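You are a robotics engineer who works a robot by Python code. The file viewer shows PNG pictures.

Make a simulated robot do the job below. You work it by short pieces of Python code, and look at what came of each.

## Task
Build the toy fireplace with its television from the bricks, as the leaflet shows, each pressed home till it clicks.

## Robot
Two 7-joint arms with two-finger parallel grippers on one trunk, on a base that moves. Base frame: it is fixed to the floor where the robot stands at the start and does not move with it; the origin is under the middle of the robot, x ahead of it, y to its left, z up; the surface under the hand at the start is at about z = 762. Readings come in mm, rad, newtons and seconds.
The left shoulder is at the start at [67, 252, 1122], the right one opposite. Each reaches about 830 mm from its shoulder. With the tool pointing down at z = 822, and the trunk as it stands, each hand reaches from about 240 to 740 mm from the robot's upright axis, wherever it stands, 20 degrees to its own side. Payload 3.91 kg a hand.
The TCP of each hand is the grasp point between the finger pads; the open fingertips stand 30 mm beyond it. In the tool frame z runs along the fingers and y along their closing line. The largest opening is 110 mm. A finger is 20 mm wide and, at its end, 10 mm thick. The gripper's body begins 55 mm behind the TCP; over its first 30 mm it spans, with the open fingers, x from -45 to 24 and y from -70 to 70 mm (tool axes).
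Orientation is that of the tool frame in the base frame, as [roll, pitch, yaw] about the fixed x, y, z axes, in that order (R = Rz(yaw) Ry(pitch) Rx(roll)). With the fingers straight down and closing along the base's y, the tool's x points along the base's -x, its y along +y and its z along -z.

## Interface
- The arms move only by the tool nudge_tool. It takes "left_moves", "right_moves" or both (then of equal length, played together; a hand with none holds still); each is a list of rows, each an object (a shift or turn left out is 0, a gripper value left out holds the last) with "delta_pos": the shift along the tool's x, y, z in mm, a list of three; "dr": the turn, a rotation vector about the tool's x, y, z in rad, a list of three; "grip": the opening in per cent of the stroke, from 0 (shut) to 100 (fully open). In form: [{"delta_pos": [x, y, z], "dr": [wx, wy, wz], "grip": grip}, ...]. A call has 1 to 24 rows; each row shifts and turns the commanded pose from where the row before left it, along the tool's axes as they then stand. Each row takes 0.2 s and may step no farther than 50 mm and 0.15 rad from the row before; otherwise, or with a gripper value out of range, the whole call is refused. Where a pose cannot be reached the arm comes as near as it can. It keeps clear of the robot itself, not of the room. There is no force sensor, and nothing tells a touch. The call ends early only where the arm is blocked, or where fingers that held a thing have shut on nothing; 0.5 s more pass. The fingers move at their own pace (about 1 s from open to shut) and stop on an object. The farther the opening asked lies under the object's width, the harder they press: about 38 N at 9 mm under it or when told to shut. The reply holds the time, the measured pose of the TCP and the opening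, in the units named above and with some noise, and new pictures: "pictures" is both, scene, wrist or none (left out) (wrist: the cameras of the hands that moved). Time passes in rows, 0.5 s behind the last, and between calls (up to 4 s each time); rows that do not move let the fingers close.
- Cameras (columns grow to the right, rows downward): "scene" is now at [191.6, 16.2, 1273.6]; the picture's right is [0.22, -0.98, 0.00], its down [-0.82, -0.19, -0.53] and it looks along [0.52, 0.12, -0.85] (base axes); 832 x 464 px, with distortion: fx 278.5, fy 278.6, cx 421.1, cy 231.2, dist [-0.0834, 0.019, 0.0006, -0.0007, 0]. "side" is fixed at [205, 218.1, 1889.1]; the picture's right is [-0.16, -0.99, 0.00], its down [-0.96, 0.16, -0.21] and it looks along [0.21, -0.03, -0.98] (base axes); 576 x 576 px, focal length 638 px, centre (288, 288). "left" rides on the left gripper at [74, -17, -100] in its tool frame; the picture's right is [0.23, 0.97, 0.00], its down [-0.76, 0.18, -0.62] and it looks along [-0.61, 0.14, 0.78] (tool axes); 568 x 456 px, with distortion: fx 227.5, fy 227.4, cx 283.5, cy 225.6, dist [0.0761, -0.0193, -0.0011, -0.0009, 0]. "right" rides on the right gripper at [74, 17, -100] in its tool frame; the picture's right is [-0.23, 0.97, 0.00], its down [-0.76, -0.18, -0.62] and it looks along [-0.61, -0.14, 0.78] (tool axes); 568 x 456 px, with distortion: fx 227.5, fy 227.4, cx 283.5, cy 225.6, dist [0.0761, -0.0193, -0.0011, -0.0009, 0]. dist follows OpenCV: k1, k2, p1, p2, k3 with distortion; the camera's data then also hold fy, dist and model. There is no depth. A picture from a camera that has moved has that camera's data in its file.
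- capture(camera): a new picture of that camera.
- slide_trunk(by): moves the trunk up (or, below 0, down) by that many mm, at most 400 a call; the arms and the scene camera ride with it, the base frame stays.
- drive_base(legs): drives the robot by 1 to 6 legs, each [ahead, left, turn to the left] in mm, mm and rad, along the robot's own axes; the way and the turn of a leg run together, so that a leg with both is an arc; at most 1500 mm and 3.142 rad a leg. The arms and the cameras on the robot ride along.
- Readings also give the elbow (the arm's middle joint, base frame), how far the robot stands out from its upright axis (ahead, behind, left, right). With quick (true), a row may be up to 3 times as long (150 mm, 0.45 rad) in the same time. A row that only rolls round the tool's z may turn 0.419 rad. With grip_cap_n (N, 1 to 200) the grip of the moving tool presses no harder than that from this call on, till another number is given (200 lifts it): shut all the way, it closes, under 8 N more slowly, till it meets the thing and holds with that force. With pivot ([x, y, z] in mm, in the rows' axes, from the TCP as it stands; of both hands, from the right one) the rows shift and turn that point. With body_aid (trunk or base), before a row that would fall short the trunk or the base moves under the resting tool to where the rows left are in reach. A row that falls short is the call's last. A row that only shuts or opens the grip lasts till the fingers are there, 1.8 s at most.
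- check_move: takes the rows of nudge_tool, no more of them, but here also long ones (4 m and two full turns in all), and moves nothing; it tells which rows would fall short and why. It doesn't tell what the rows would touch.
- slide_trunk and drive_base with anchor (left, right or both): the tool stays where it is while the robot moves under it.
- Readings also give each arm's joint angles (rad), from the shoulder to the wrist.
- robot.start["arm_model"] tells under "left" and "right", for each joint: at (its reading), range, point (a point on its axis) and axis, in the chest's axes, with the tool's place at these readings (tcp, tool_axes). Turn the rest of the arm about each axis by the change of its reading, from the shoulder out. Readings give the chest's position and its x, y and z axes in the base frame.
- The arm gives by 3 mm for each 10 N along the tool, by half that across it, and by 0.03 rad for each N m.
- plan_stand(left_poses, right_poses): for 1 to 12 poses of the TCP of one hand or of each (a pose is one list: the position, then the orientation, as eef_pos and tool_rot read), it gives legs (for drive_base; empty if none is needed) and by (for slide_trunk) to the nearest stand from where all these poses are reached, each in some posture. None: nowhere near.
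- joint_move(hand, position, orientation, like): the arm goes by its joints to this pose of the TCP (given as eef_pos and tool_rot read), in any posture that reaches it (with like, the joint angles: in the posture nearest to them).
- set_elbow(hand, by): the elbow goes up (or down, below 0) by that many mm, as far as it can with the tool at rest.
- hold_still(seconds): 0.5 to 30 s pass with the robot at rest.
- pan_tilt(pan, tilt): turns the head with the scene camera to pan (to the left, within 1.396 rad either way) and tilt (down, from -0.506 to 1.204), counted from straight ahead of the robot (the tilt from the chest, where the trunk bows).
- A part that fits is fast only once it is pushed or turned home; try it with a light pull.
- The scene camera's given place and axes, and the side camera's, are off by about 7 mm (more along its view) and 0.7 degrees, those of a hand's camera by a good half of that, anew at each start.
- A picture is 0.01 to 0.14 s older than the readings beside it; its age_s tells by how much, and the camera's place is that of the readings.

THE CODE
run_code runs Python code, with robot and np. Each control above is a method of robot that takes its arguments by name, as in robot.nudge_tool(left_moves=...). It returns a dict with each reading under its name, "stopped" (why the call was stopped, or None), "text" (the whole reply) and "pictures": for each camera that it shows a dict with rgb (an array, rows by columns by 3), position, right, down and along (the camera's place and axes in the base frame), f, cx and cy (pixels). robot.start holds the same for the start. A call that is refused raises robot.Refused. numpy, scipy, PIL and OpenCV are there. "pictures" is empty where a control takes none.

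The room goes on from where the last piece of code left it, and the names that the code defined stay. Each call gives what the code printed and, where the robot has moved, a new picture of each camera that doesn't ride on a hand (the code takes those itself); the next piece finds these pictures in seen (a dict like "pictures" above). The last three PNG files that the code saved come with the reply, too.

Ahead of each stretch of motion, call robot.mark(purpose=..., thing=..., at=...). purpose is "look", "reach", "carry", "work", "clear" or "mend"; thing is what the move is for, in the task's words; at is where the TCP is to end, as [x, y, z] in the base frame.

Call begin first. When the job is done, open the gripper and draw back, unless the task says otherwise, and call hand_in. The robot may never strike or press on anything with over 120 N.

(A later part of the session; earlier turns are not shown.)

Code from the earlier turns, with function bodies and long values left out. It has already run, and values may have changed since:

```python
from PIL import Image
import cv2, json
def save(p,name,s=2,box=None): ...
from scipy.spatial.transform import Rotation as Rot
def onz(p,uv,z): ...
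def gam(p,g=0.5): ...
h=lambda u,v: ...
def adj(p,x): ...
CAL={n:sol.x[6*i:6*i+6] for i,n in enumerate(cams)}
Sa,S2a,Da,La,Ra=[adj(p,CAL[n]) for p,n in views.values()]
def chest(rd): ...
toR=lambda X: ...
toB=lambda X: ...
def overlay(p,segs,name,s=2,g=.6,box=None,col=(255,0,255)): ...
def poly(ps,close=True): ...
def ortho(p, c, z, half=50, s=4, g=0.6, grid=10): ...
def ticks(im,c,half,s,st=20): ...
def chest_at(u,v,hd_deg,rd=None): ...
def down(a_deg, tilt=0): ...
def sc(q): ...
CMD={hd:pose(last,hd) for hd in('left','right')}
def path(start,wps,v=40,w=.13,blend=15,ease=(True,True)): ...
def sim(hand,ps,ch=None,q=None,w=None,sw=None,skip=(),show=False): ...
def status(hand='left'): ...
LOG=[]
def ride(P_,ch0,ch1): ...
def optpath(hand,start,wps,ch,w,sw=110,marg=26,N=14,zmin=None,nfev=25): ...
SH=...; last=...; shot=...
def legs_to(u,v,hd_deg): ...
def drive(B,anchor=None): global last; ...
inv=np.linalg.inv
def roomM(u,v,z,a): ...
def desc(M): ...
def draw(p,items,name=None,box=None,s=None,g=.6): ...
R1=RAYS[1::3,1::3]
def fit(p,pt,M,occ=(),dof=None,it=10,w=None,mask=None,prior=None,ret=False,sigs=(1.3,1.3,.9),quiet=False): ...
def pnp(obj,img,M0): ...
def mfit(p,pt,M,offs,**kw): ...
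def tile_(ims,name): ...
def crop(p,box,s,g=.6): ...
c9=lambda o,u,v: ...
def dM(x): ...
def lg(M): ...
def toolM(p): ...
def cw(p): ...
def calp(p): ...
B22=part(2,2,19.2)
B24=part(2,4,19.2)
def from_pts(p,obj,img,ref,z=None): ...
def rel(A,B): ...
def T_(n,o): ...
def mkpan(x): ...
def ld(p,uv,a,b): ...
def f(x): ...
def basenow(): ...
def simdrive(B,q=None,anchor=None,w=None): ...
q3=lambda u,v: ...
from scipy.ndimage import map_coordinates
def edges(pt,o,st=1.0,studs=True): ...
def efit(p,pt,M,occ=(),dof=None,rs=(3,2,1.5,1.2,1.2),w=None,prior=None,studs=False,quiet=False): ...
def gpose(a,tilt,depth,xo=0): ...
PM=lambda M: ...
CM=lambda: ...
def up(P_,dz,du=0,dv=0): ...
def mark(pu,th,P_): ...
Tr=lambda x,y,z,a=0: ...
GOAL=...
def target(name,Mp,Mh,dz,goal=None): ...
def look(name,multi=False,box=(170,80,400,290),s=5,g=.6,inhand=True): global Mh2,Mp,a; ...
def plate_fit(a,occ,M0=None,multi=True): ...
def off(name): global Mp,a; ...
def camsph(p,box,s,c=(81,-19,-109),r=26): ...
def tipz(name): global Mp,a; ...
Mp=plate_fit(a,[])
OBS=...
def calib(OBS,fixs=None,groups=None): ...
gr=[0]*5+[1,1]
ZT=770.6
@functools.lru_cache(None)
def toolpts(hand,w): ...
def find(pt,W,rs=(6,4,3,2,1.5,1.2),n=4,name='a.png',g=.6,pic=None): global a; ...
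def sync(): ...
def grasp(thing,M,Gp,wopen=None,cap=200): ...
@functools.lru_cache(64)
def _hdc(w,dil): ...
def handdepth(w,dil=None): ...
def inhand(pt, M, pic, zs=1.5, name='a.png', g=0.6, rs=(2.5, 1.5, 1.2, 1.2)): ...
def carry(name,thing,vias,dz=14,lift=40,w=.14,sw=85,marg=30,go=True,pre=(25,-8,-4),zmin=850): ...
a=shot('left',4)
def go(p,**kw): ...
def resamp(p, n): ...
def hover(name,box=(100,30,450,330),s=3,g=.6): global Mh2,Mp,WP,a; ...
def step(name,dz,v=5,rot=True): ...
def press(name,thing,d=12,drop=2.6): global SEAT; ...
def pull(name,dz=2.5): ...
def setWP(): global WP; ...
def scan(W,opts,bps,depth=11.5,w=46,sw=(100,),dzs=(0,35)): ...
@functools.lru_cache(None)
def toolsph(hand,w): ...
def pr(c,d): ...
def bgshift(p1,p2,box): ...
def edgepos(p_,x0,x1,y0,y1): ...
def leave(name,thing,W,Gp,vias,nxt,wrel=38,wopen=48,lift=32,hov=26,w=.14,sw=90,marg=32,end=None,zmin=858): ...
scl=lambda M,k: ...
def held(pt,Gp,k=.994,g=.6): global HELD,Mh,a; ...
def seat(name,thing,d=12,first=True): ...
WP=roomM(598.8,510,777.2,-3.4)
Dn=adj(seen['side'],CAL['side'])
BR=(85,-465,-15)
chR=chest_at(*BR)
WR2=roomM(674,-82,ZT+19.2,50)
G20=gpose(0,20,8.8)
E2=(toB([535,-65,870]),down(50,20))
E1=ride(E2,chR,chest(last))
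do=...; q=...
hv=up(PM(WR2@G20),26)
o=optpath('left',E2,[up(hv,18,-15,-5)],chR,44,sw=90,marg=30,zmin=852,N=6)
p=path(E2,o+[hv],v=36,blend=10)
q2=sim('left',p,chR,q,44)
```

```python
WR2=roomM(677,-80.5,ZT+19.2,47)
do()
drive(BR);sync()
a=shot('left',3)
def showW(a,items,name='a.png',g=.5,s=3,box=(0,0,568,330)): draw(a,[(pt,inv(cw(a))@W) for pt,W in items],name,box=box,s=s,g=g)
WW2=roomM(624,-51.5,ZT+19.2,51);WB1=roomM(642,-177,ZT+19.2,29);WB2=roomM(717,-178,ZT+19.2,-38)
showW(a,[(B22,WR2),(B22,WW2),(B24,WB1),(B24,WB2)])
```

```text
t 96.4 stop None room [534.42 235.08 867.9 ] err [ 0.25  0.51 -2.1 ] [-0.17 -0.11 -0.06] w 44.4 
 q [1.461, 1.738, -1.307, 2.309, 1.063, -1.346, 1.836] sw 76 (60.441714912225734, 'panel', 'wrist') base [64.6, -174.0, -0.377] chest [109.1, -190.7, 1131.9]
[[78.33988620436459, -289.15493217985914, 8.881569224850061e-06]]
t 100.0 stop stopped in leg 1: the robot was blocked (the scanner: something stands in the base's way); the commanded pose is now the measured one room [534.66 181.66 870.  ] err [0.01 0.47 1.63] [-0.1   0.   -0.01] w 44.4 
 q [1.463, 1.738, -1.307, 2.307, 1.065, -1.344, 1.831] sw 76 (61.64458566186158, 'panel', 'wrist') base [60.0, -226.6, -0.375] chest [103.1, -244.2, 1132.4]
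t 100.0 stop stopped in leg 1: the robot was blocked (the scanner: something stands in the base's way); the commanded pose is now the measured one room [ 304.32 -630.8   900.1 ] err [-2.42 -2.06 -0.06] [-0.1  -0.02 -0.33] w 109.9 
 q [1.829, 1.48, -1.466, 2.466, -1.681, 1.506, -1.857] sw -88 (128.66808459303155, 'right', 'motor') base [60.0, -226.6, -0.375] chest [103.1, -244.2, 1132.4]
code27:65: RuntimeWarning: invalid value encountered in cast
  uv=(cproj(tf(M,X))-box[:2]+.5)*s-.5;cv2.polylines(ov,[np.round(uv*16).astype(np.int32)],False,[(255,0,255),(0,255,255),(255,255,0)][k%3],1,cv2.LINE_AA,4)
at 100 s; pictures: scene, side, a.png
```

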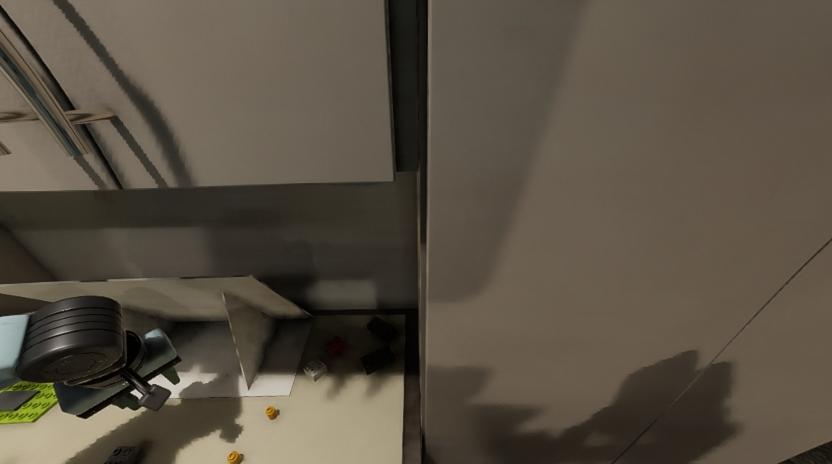

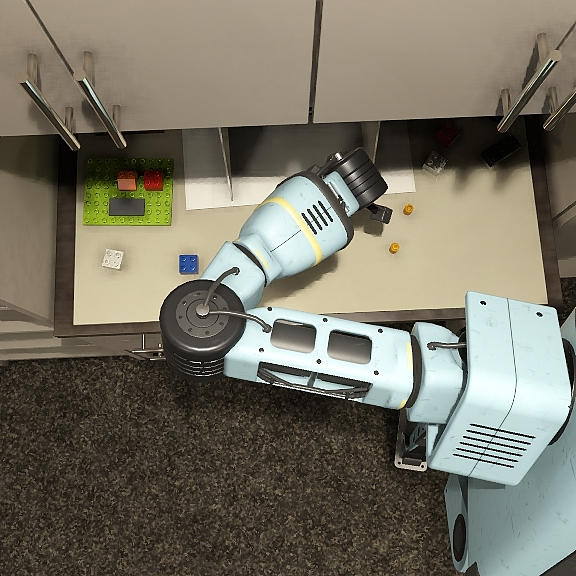

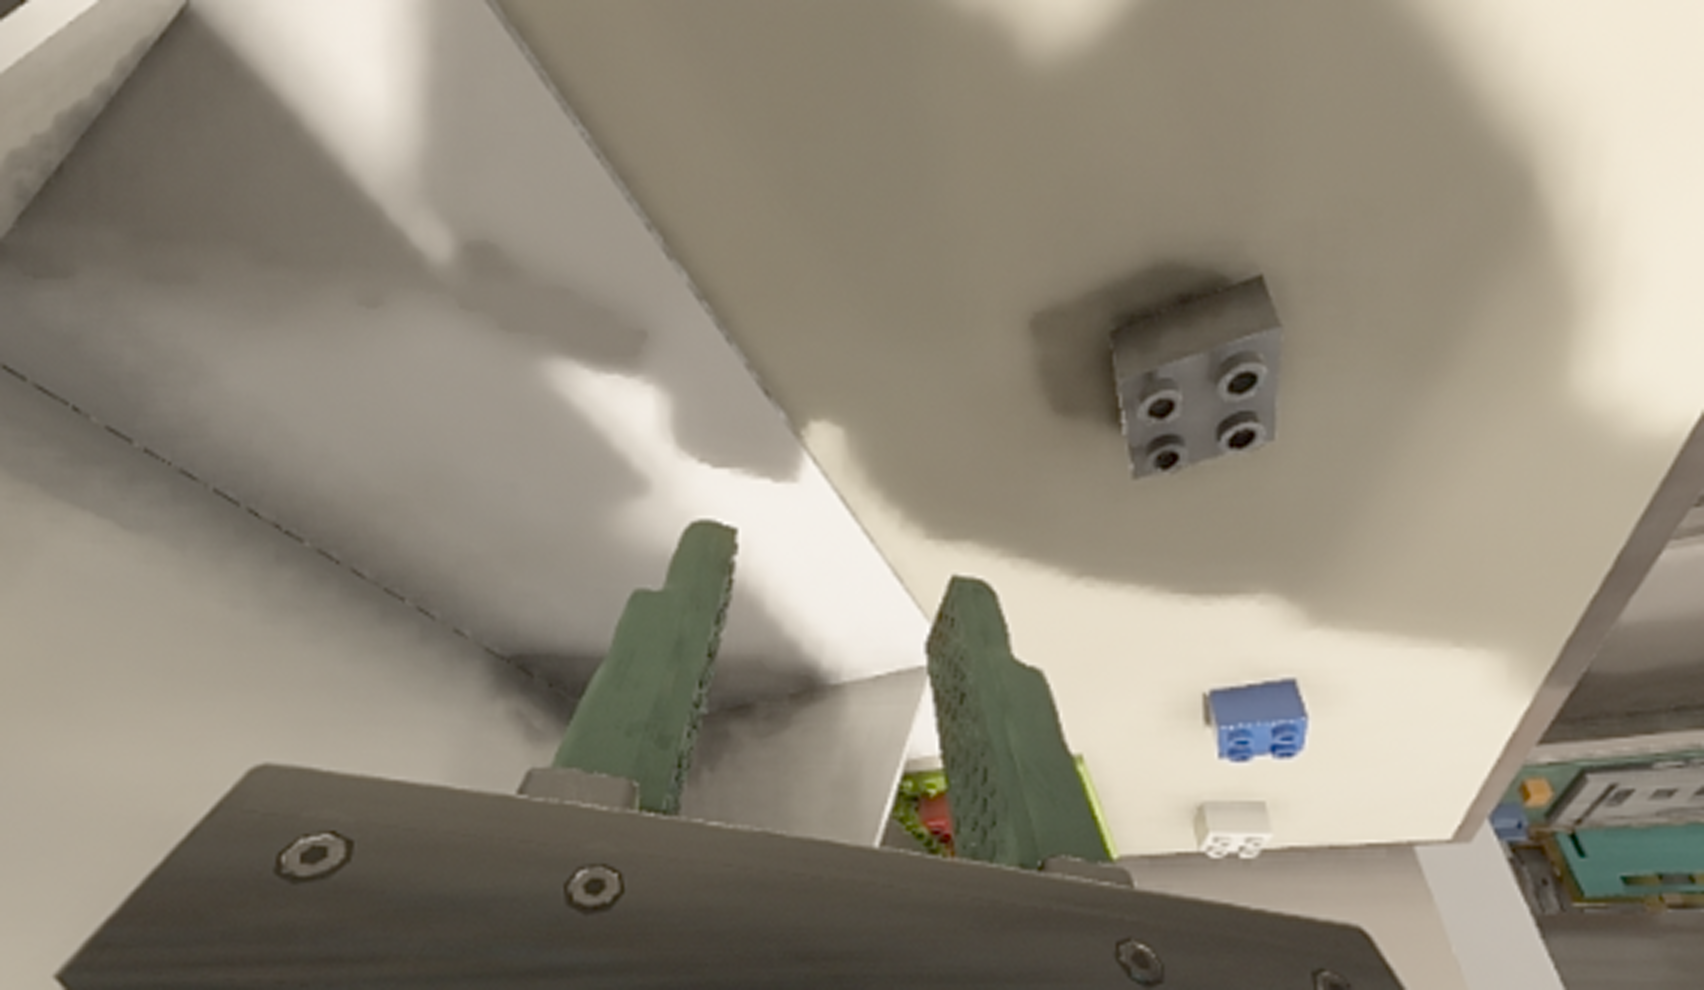

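```python
WG=cw(a)@find(B22,roomM(472,214,ZT+19.2,-3),pic=a,name='c.png',rs=(9,6,4,3,2,1.5,1.2))[0]
b=shot('right',2);ba=adj(b,CAL['right'])
b17=adj([s_ for s_ in SH if s_['cam']=='right'][1],CAL['right'])
print('leg',toR(onz(b17,[h(618,54),h(624,60)],0)),toR(onz(adj(SH[1],CAL['right']),[h(595,122),h(605,116)],0)),toR(onz(Ra,[h(470,133),h(478,130)],0)))
print(basenow(),last['stands out'])
Dn=adj(seen['side'],CAL['side']);bb=last['robot x, y, heading']
for z in(150,250):print((onz(Dn,[[396,468],[427,470],[401,410]],z)-[bb[0],bb[1],0])@Rot.from_euler('z',bb[2]).as_matrix())
t=np.linspace(0,2*np.pi,30);overlay(ba,poly(np.c_[bb[0]+296*np.cos(t),bb[1]+296*np.sin(t),t*0+100]),'b.png')
```

```text
efit n 167 med 0.40 sd [0.18 0.19 0.   0.   0.   0.99] per edge [-0.01 -0.32 -0.13 -0.12  0.09 -0.29 -0.28]
fixed z [473.04 219.02 789.8    0.     0.    -1.58]
edge    [472.96 219.65 789.08  -0.     0.    -1.51]
   fit it 14 cost 3.395 sd [0.14 0.88 1.05 0.   0.   0.62] last 0.26
photo   [473.93 212.95 795.94  -0.     0.    -5.28]
leg [[ 356.95 -256.72    0.  ]
 [ 368.74 -252.79    0.  ]] [[ 361.42 -259.71    0.  ]
 [ 360.84 -241.01    0.  ]] [[ 358.76 -269.02    0.  ]
 [ 355.55 -250.76    0.  ]]
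[  85.65 -218.2   -14.89] [385.0, 296.0, 653.0, 648.0]
[[-95.43 170.01 150.  ]
 [-84.05  89.53 150.  ]
 [ 54.86 181.96 150.  ]]
[[-91.82 187.06 250.  ]
 [-81.09 111.22 250.  ]
 [ 49.81 198.33 250.  ]]
at 100 s; pictures: c.png, b.png
```

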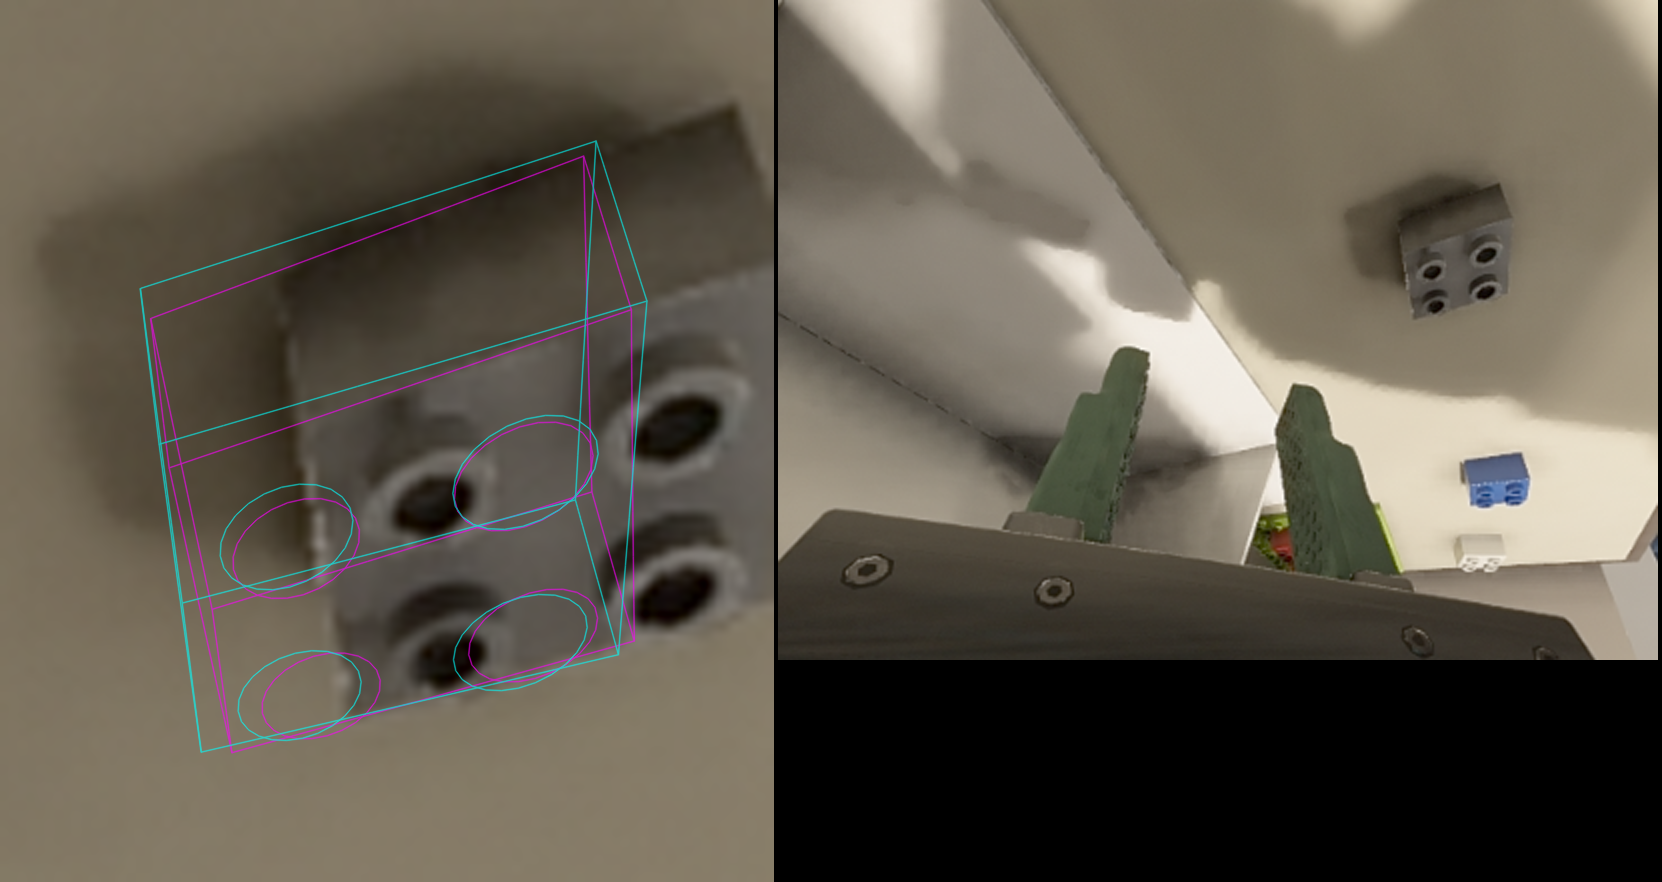

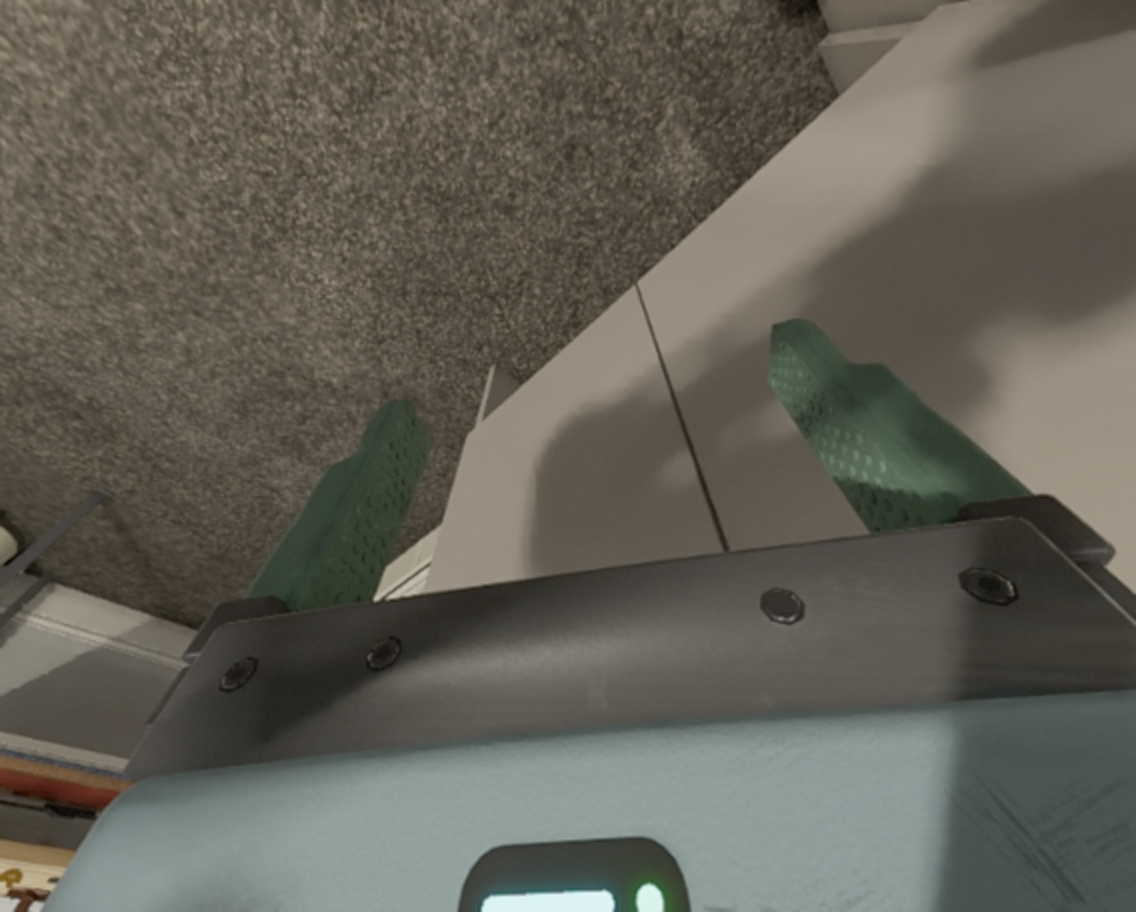

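```python
WG=cw(a)@find(B22,cw(a)@from_pts(a,[[8,-8,4.4],[-8,-8,4.4],[-8,8,4.4],[8,8,4.4]],[q3(1160,406),q3(1241,381),q3(1240,437),q3(1166,458)],inv(cw(a))@roomM(462,219,ZT+19.2,0),0),pic=a,name='c.png',rs=(2,1.5,1.2))[0]
BR=(45,-480,-15);chR=chest_at(*BR)
q=simdrive(BR);E2=ride(CMD['left'],chest(last),chR);print(toR(E2[0]))
hv=up(PM(WR2@G20),26)
o=optpath('left',E2,[up(hv,18,-15,-5)],chR,44,sw=90,marg=30,zmin=852,N=6);p=path(E2,o+[hv],v=36,blend=10);q2=sim('left',p,chR,q,44);sim('left',[PM(WR2@G20)],chR,q2,44)
def drive(B,anchor=None,via=None):
    global last
    ch0=chest(last);lg=legs_to(*B)
    if via is not None:
        l0=legs_to(*via,basenow()[2])[0];lg=[l0,[lg[0][0]-l0[0],lg[0][1]-l0[1],lg[0][2]]]
    last=robot.drive_base(legs=lg,**({'anchor':anchor} if anchor else {}))
    for hd in('left','right'):
        if hd!=anchor:CMD[hd]=ride(CMD[hd],ch0,chest(last))
    status('left');print(basenow());sync();assert not last['stopped']
mark('reach','second red brick',PM(WR2@G20))
drive(BR,via=(48,-235))
a=shot('left',3);showW(a,[(B22,WR2),(B22,WW2),(B24,WB1),(B24,WB2)])
```

```text
pts rms 0.10
   efit n 213 med 0.29 sd [0.07 0.13 0.   0.   0.   0.34] per edge [ 0.09 -0.41 -0.11  0.09 -0.01  0.4   0.1   0.01  0.2 ]
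fixed z [463.29 219.32 789.8    0.     0.    -1.23]
edge    [463.32 219.15 790.01   0.     0.    -1.2 ]
   fit it 4 cost 2.468 sd [0.07 0.37 0.41 0.   0.   0.19] last 0.00
photo   [463.24 219.08 790.08   0.     0.    -1.58]
drive (48.47269381923206, 'strut', 'tip', np.float64(0.27)) (128.66808459303155, 'right', 'motor', np.float64(0.0)) bad 0
[494.81 -81.04 870.  ]
n 8 worst (33.9, 'panel', 'fore', 7) bad [] q [ 1.53  1.27 -1.24  1.63  1.06 -1.37  1.5 ] sw 89
n 1 worst (36.5, 'panel', 'fore', 0) bad [] q [ 1.5   1.25 -1.26  1.6   1.03 -1.32  1.51] sw 87
t 103.3 stop None room [496.96 -76.29 870.4 ] err [ 0.02  1.01 -0.08] [-0.11 -0.02  0.04] w 44.4 
 q [1.463, 1.738, -1.307, 2.307, 1.065, -1.344, 1.831] sw 76 (78.60317212595928, 'right', 'cam') base [-9.5, -482.8, -0.376] chest [34.7, -495.5, 1133.1]
[  46.05 -480.69  -14.94]
at 103 s; pictures: scene, side, c.png, a.png
```

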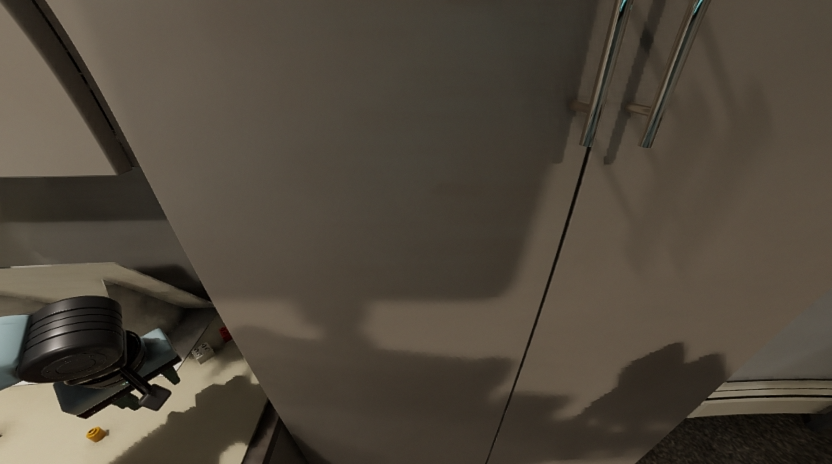

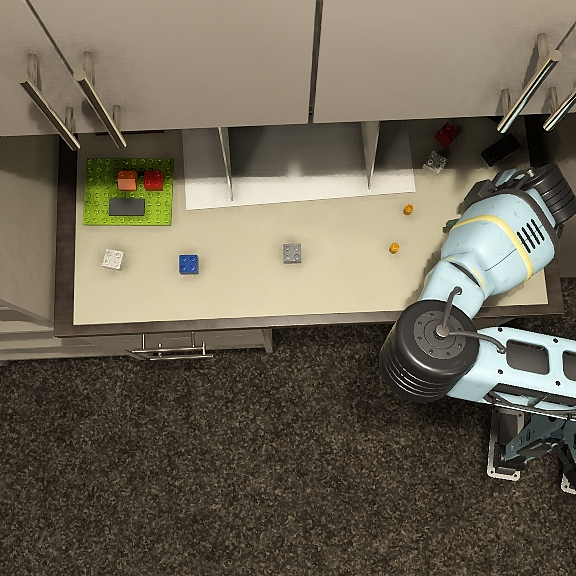

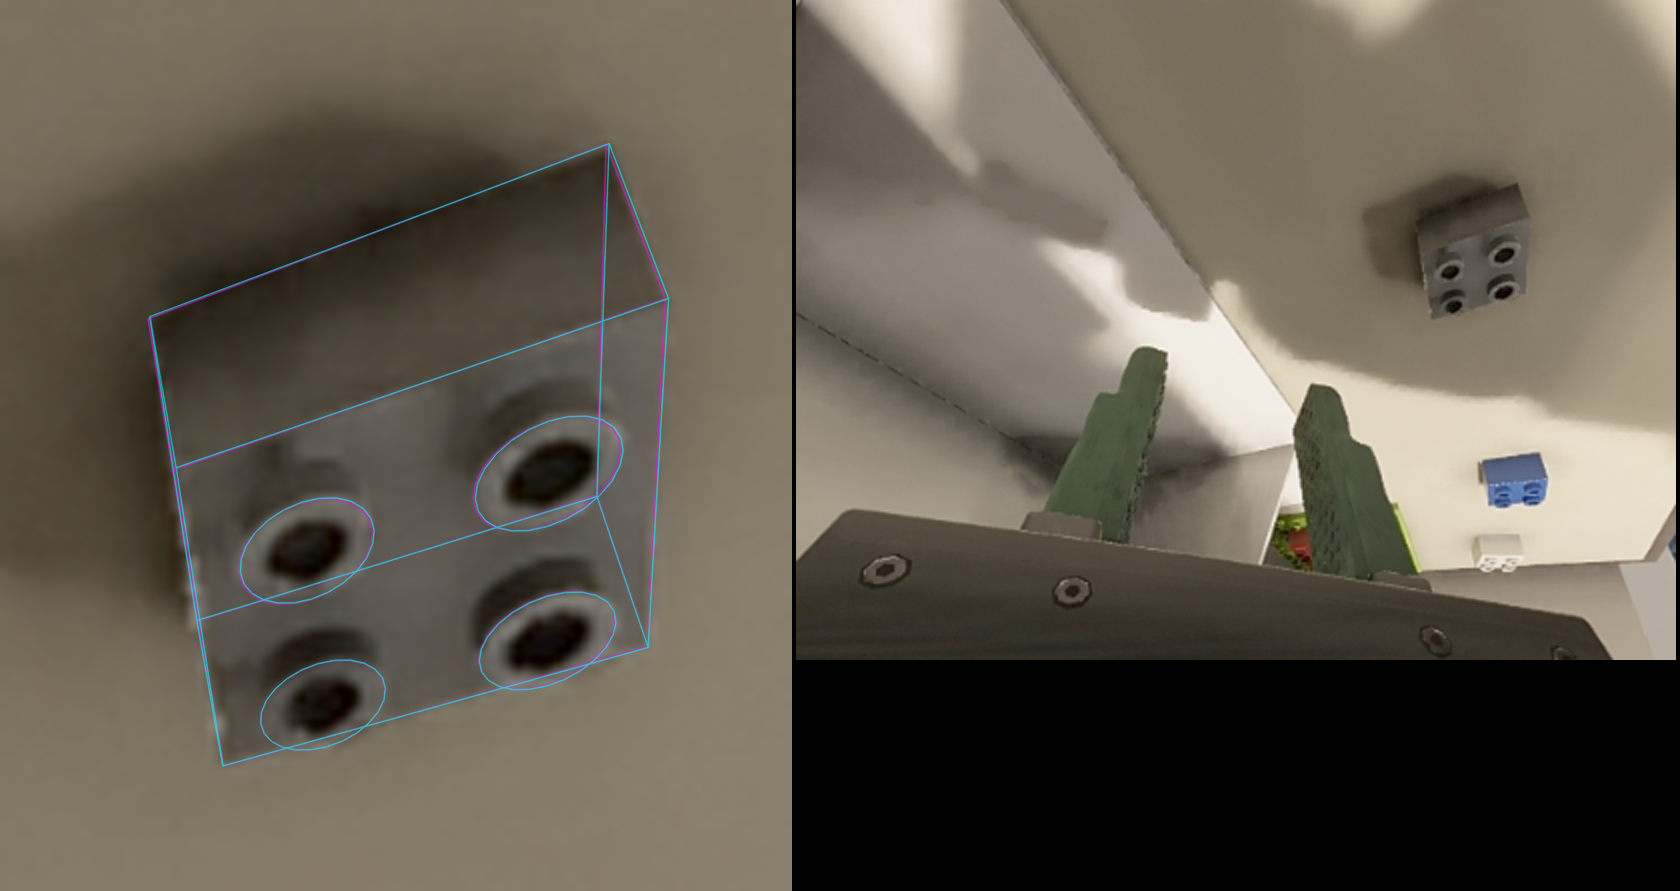

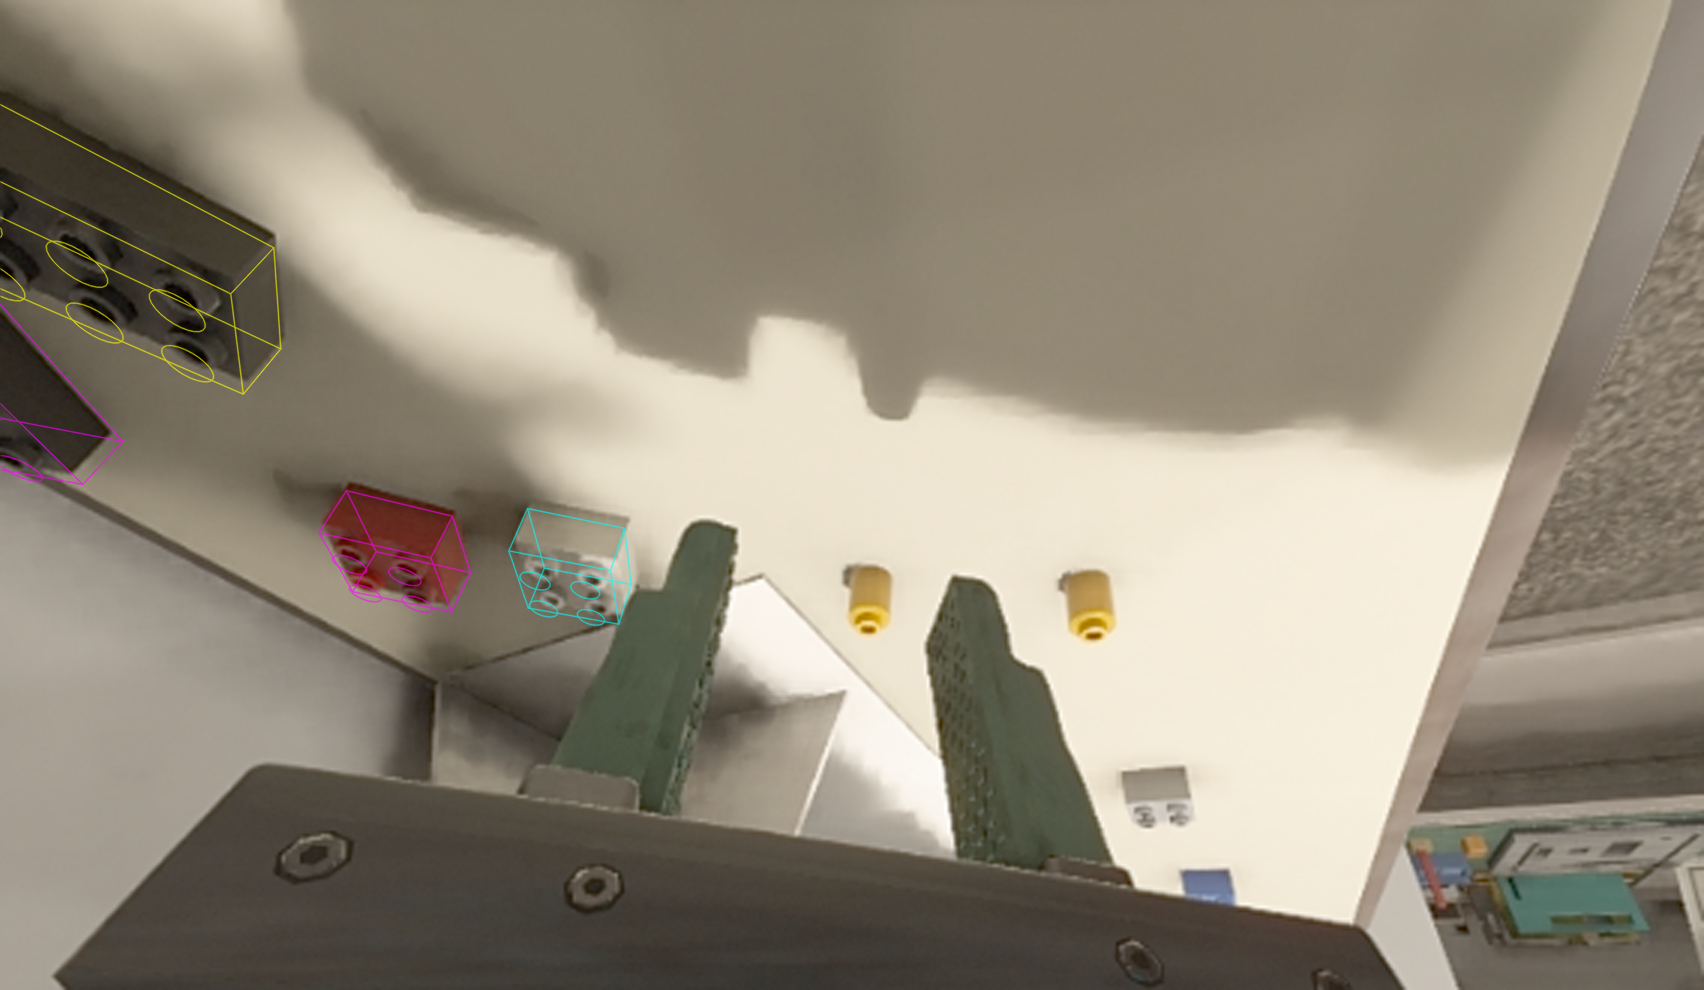

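```python
import inspect
hv=up(PM(WR2@G20),26); o=optpath('left',CMD['left'],[up(hv,18,-15,-5)],chest(last),44,sw=90,marg=30,zmin=852,N=6); p=path(CMD['left'],o+[hv],v=36,blend=10)
q=sim('left',p);sim('left',[PM(WR2@G20)],q=q)
mark('reach','second red brick',PM(WR2@G20))
go(p);sync(); Ms=find(B22,WR2)
save(gam(a,.6),'b.png') if False else Image.fromarray(cv2.resize(gam(a,.6),None,fx=2,fy=2,interpolation=cv2.INTER_CUBIC)).save('b.png')
```

```text
n 8 worst (32.5, 'panel', 'fore', 7) bad [] q [ 1.53  1.27 -1.24  1.64  1.05 -1.38  1.51] sw 89
n 1 worst (35.2, 'panel', 'fore', 0) bad [] q [ 1.49  1.25 -1.26  1.61  1.03 -1.32  1.53] sw 87
t 105.2 stop None room [669.03 -88.69 833.5 ] err [-2.07 -1.86 -1.69] [-0.18  0.23 -0.24] w 44.4 
 q [1.538, 1.274, -1.248, 1.655, 1.058, -1.377, 1.52] sw 89 (34.61005244820322, 'panel', 'fore') base [-9.5, -483.2, -0.376] chest [34.3, -496.7, 1132.4]
   efit n 209 med 0.25 sd [0.14 0.07 0.   0.   0.   0.4 ] per edge [-0.22  0.04  0.63 -0.62  0.41  0.13 -0.7   0.13 -0.22]
fixed z [674.35 -82.2  789.8    0.     0.    44.58]
edge    [675.06 -81.23 788.33   0.     0.    43.73]
   fit it 5 cost 2.342 sd [0.36 0.09 0.35 0.   0.   0.27] last 0.00
photo   [675.12 -81.16 788.17   0.     0.    43.92]
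at 105 s; pictures: scene, side, a.png, b.png
```

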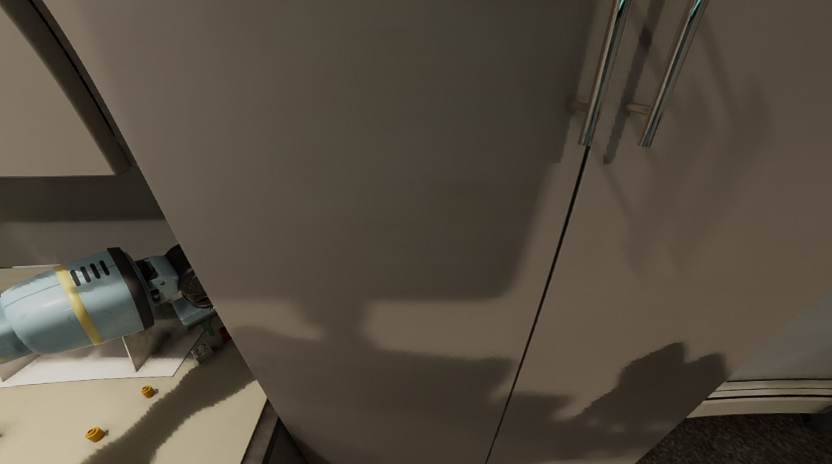

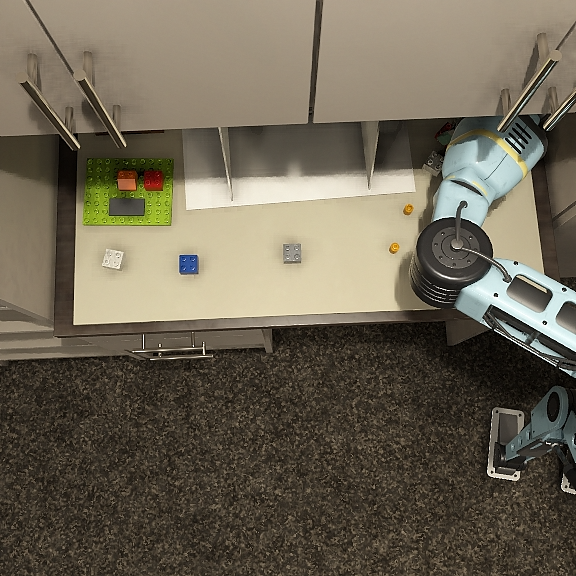

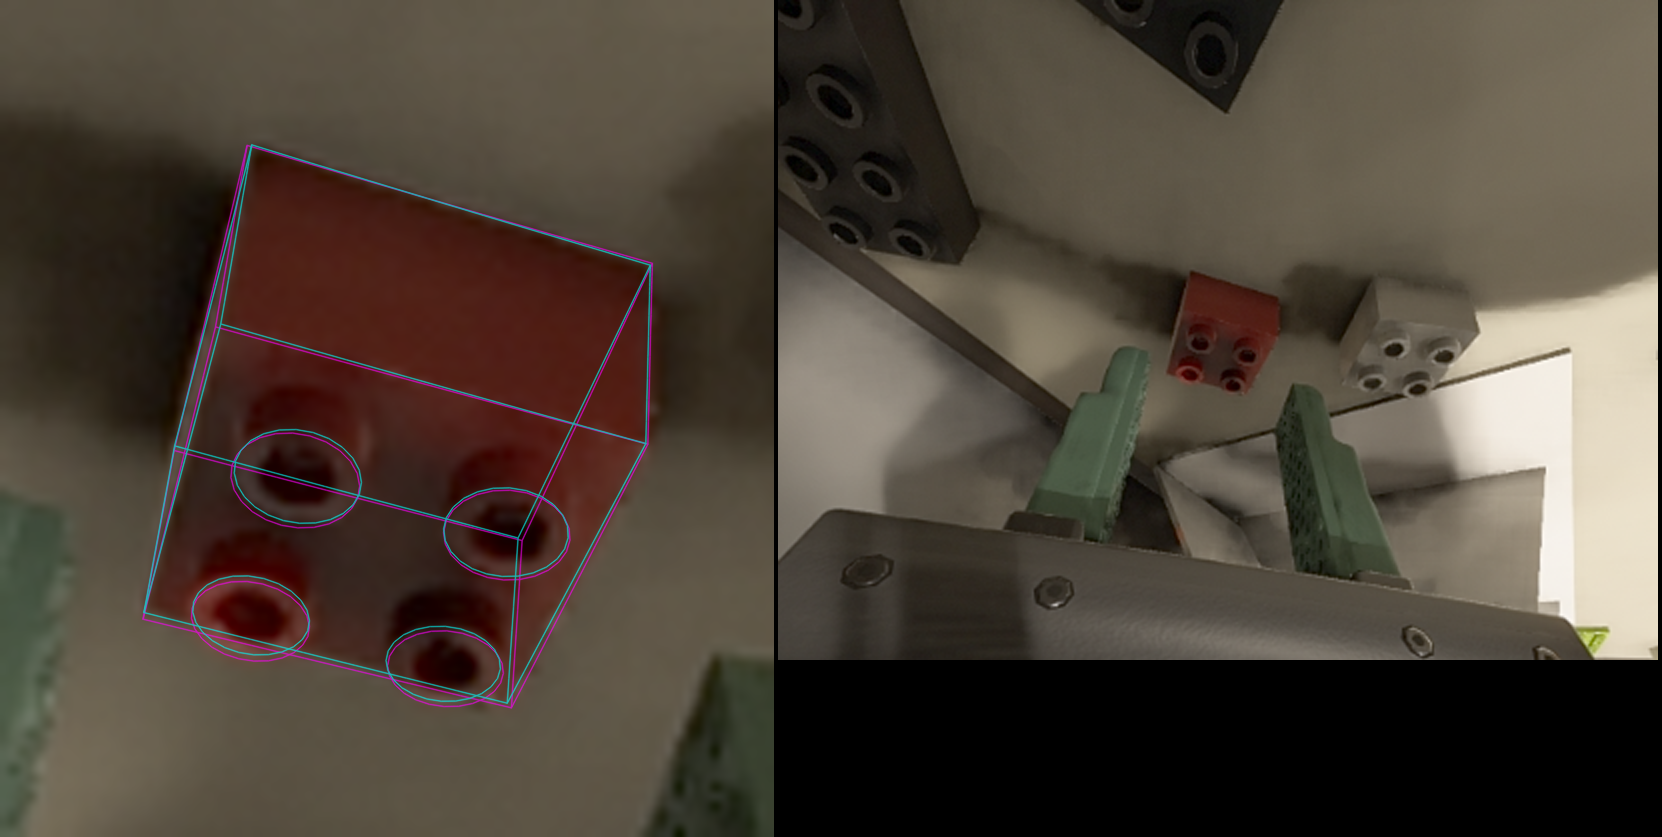

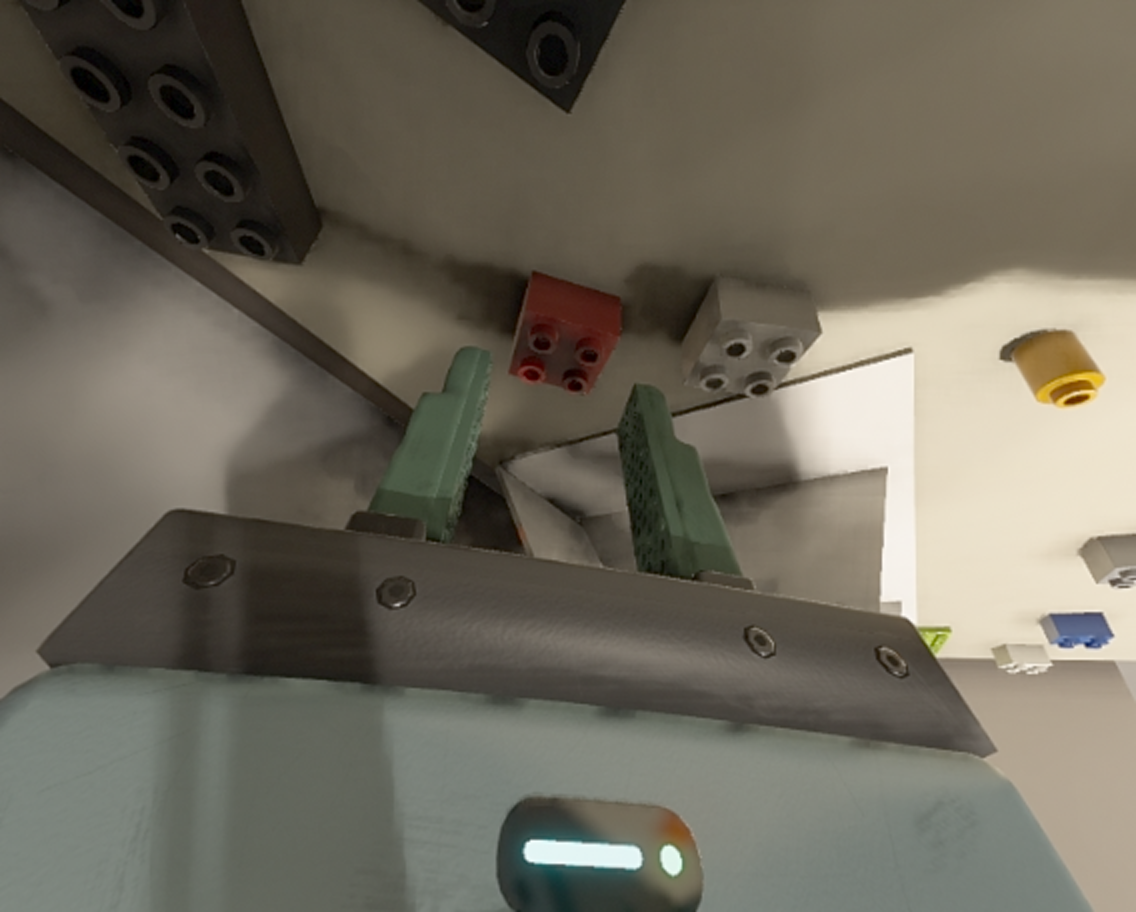

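```python
aR=a
Mw=find(B22,WW2,pic=aR,name='c.png'); d=desc(cw(aR)@Mw[1]); WW2=roomM(d[0],d[1],789.8,d[5])
grasp('second red brick',scl(Ms[1],.994),G20); held(B22,G20)
```

```text
efit n 207 med 0.36 sd [0.22 0.12 0.   0.   0.   0.75] per edge [-0.03 -0.05  0.89  0.14 -0.06 -0.54 -0.09 -0.06 -0.1 ]
fixed z [624.27 -46.2  789.8    0.     0.    52.02]
edge    [624.47 -45.07 788.64   0.     0.    52.05]
   fit it 14 cost 3.898 sd [0.83 0.69 0.96 0.   0.   0.46] last 0.43
photo   [621.51 -51.3  793.52   0.     0.    45.99]
grasp at [670.52 -87.57 808.09] [  1.49   1.12 -25.41] [ 1.34 -0.2   3.46]
n 4 worst (34.5, 'panel', 'fore', 0) bad [] q [ 1.5   1.26 -1.27  1.63  1.03 -1.29  1.47] sw 87
t 106.7 stop None room [671.68 -87.28 808.8 ] err [1.17 0.29 0.71] [-0.14 -0.19  0.06] w 30.7 
 q [1.492, 1.258, -1.264, 1.628, 1.023, -1.299, 1.473] sw 87 (37.458195640886586, 'panel', 'fore') base [-9.5, -483.2, -0.376] chest [34.2, -496.7, 1132.4]
   efit n 118 med 0.20 sd [0.6  0.13 0.58 0.   0.   0.37] per edge [ 0.42  0.12 -0.22  0.5   0.6  -0.59  0.09  0.  ]
in hand [-1.09 -0.19  0.5   0.    0.   -0.09]
   efit n 313 med 0.20 sd [0.38 0.09 0.3  0.   0.   0.29] per edge [ 0.8   0.3  -0.3   0.29  0.81 -0.2   0.1   0.2  -0.15 -0.3  -0.05  0.  ]
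in hand [-0.47 -0.1  -0.21  0.    0.   -0.05]
vs plan [-1.16 -0.2   0.31 -0.    0.   -0.05] tip corners [-12.53  -5.69]
at 107 s; pictures: scene, side, c.png, a.png
```

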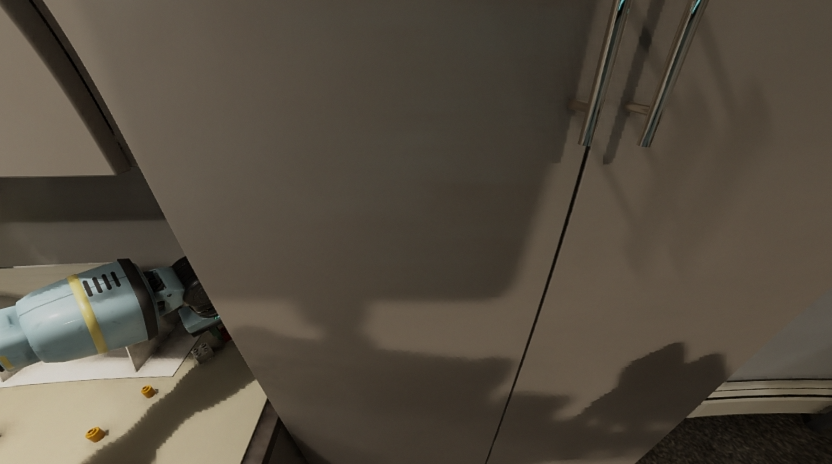

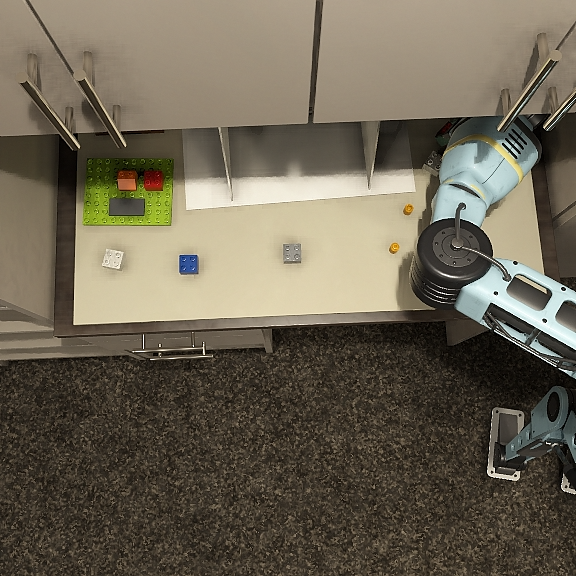

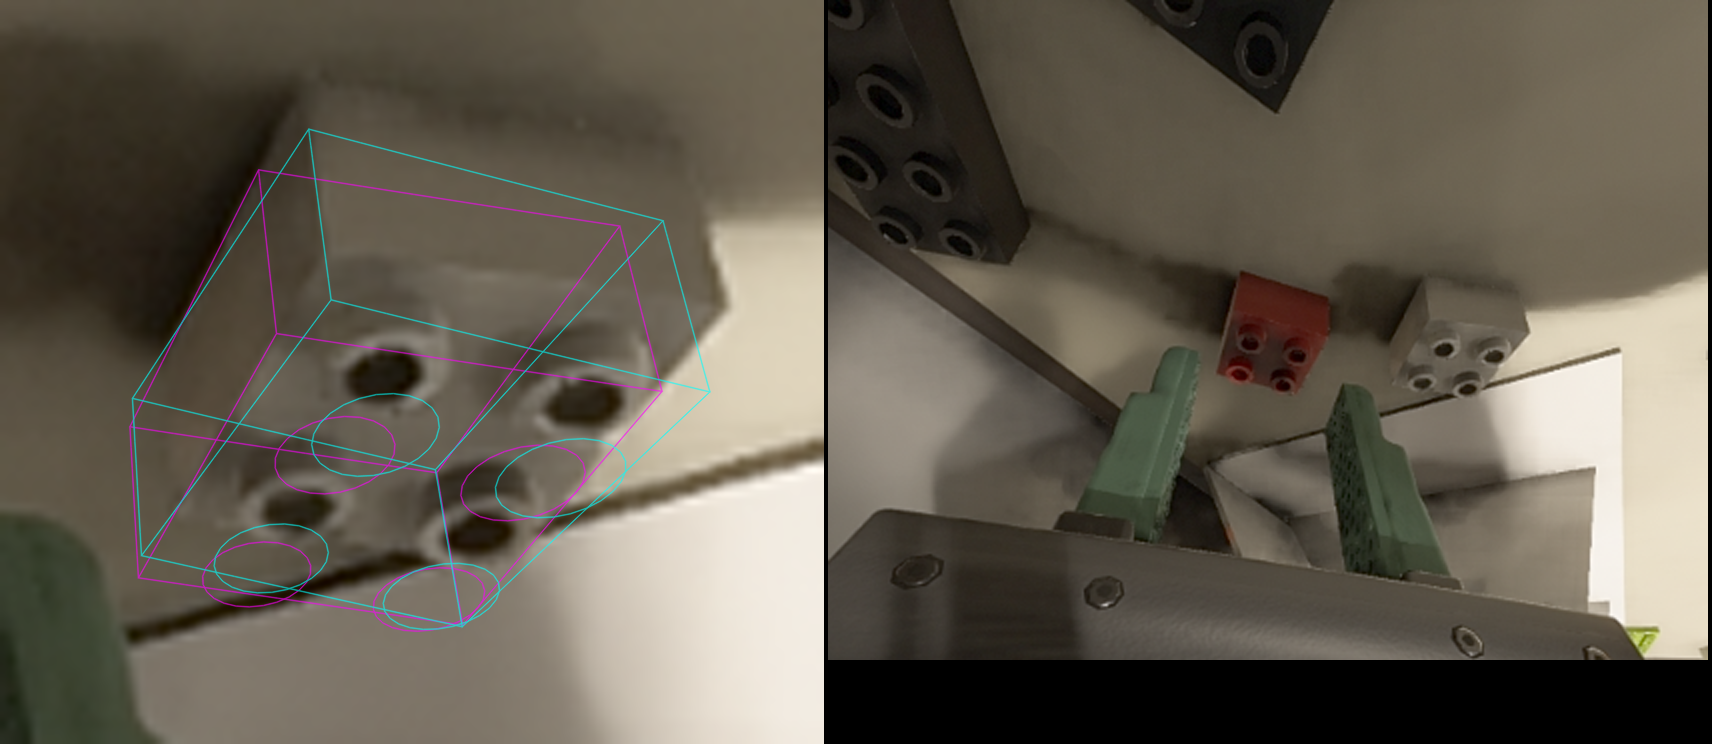

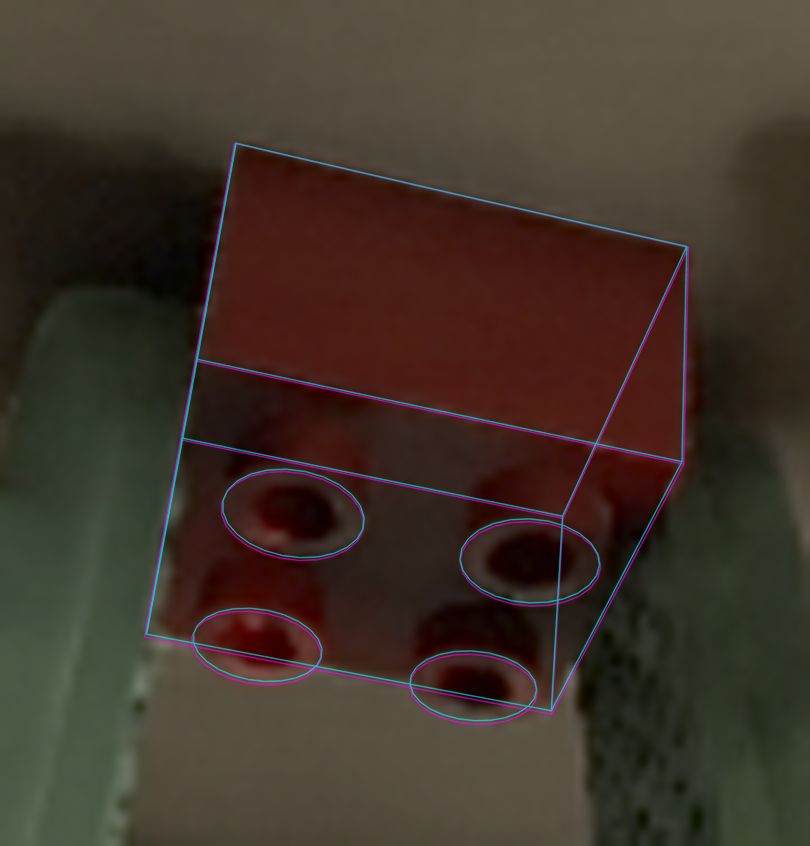

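```python
def bp(p,uv,z):
    uv=np.atleast_2d(np.array(uv,float));r=np.stack([map_coordinates(R1[...,k],[uv[:,1],uv[:,0]],order=1) for k in range(3)],1);C=cw(p);d=r@C[:3,:3].T
    return np.array([toR(C[:3,3]+di*(z-C[2,3])/di[2]) for di in d])
def studs(p,uv,z):
    X=bp(p,uv,z);print(X.round(1).tolist(),'mean',X.mean(0));return X
X=studs(aR,(np.array([(736,348),(787,355),(713,383),(759,389)])-.5)/2,788.2+4.5)
an=np.degrees(np.arctan2(*((X[2]+X[3]-X[0]-X[1])[1::-1])));print(an)
Mw=find(B22,roomM(*X.mean(0)[:2],788.4,an),pic=aR,name='c.png',rs=(2,1.5,1.2));d=desc(cw(aR)@Mw[0]); WW2=roomM(d[0],d[1],789.8,d[5])
X=studs(aR,(np.array([(92,80),(178,97),(146,164),(219,176),(187,229),(253,241)])-.5)/2,788.2+4.5)
X=studs(aR,(np.array([(553,52),(470,0)])-.5)/2,788.2+4.5)
print(desc(WB1),desc(WB2))
sync()
s0=up(CMD['left'],45,-4,-4)
endp=(toB([500,-70,870]),down(30,20))
o=optpath('left',s0,[endp],chest(last),31,sw=90,marg=32,zmin=855,N=6);p=path(CMD['left'],[s0]+o,v=40,blend=10);q=sim('left',p);print(np.array([toR(t) for t,_ in p]).round().T)
print(basenow())
for B in [(60,-130,-15),(60,-150,-15),(70,-120,-15)]:
    simdrive(B,q,w=31)
scan(WP@GOAL['redL'][1],[(0,20)],[(60,-130,-15),(60,-150,-15),(70,-120,-15),(60,-100,-15),(60,-170,-15),(60,-60,-15)],depth=8.8,w=38)
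scan(WP@GOAL['whiteL'][1],[(0,20),(0,10),(0,0)],[(60,-130,-15),(60,-150,-15),(70,-120,-15),(60,-100,-15),(60,-170,-15),(60,-60,-15)],depth=8.8,w=38)
```

```text
[[620.0, -63.9, 792.7], [606.9, -53.9, 792.7], [630.6, -50.4, 792.7], [617.5, -40.7, 792.7]] mean [618.76 -52.22 792.7 ]
51.66718564238781
   efit n 210 med 0.18 sd [0.13 0.08 0.   0.   0.   0.35] per edge [-0.1   0.09 -0.09 -0.13 -0.1  -0.01  0.61 -0.08 -0.07]
fixed z [618.84 -52.04 788.4    0.     0.    52.26]
edge    [618.83 -52.56 789.01   0.    -0.    52.18]
   fit it 7 cost 2.989 sd [0.28 0.19 0.3  0.   0.   0.22] last 0.01
photo   [618.9  -52.66 789.01   0.     0.    52.32]
[[719.0, -191.9, 792.7], [706.2, -182.3, 792.7], [728.4, -179.0, 792.7], [715.5, -169.9, 792.7], [738.2, -166.3, 792.7], [725.5, -156.7, 792.7]] mean [ 722.11 -174.34  792.7 ]
code91:3: RuntimeWarning: invalid value encountered in divide
  return np.array([toR(C[:3,3]+di*(z-C[2,3])/di[2]) for di in d])
[[633.5, -153.0, 792.7], [nan, nan, nan]] mean [nan nan nan]
[ 642.  -177.   789.8    0.     0.    29. ] [ 717.  -178.   789.8    0.     0.   -38. ]
n 8 worst (35.1, 'panel', 'fore', 0) bad [] q [ 1.44  1.82 -1.32  2.3   1.07 -1.14  1.45] sw 72
[[670. 666. 638. 603. 568. 533. 510. 500.]
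 [-89. -90. -87. -83. -78. -74. -71. -70.]
 [823. 847. 857. 860. 864. 867. 869. 870.]]
[  46.1  -481.09  -14.94]
drive (65.08552881601202, 'strut', 'tip', np.float64(1.0)) (156.37265205458158, 'right', 'wrist', np.float64(1.0)) bad 0
drive (69.71312470867883, 'strut', 'tip', np.float64(1.0)) (156.37265205458164, 'right', 'wrist', np.float64(1.0)) bad 0
drive (55.0855288160119, 'strut', 'tip', np.float64(1.0)) (146.37265205458164, 'right', 'wrist', np.float64(1.0)) bad 0
   0  20   20/596   20/612   19/583   19/573   20/628   18/544
   0  20   20/592   20/608   19/579   19/569   20/624   18/540
   0  10   21/612   21/627   21/598   21/589   21/642   20/561
   0   0   23/634   23/649   23/620   23/613   23/663   22/586
at 107 s; pictures: c.png
```

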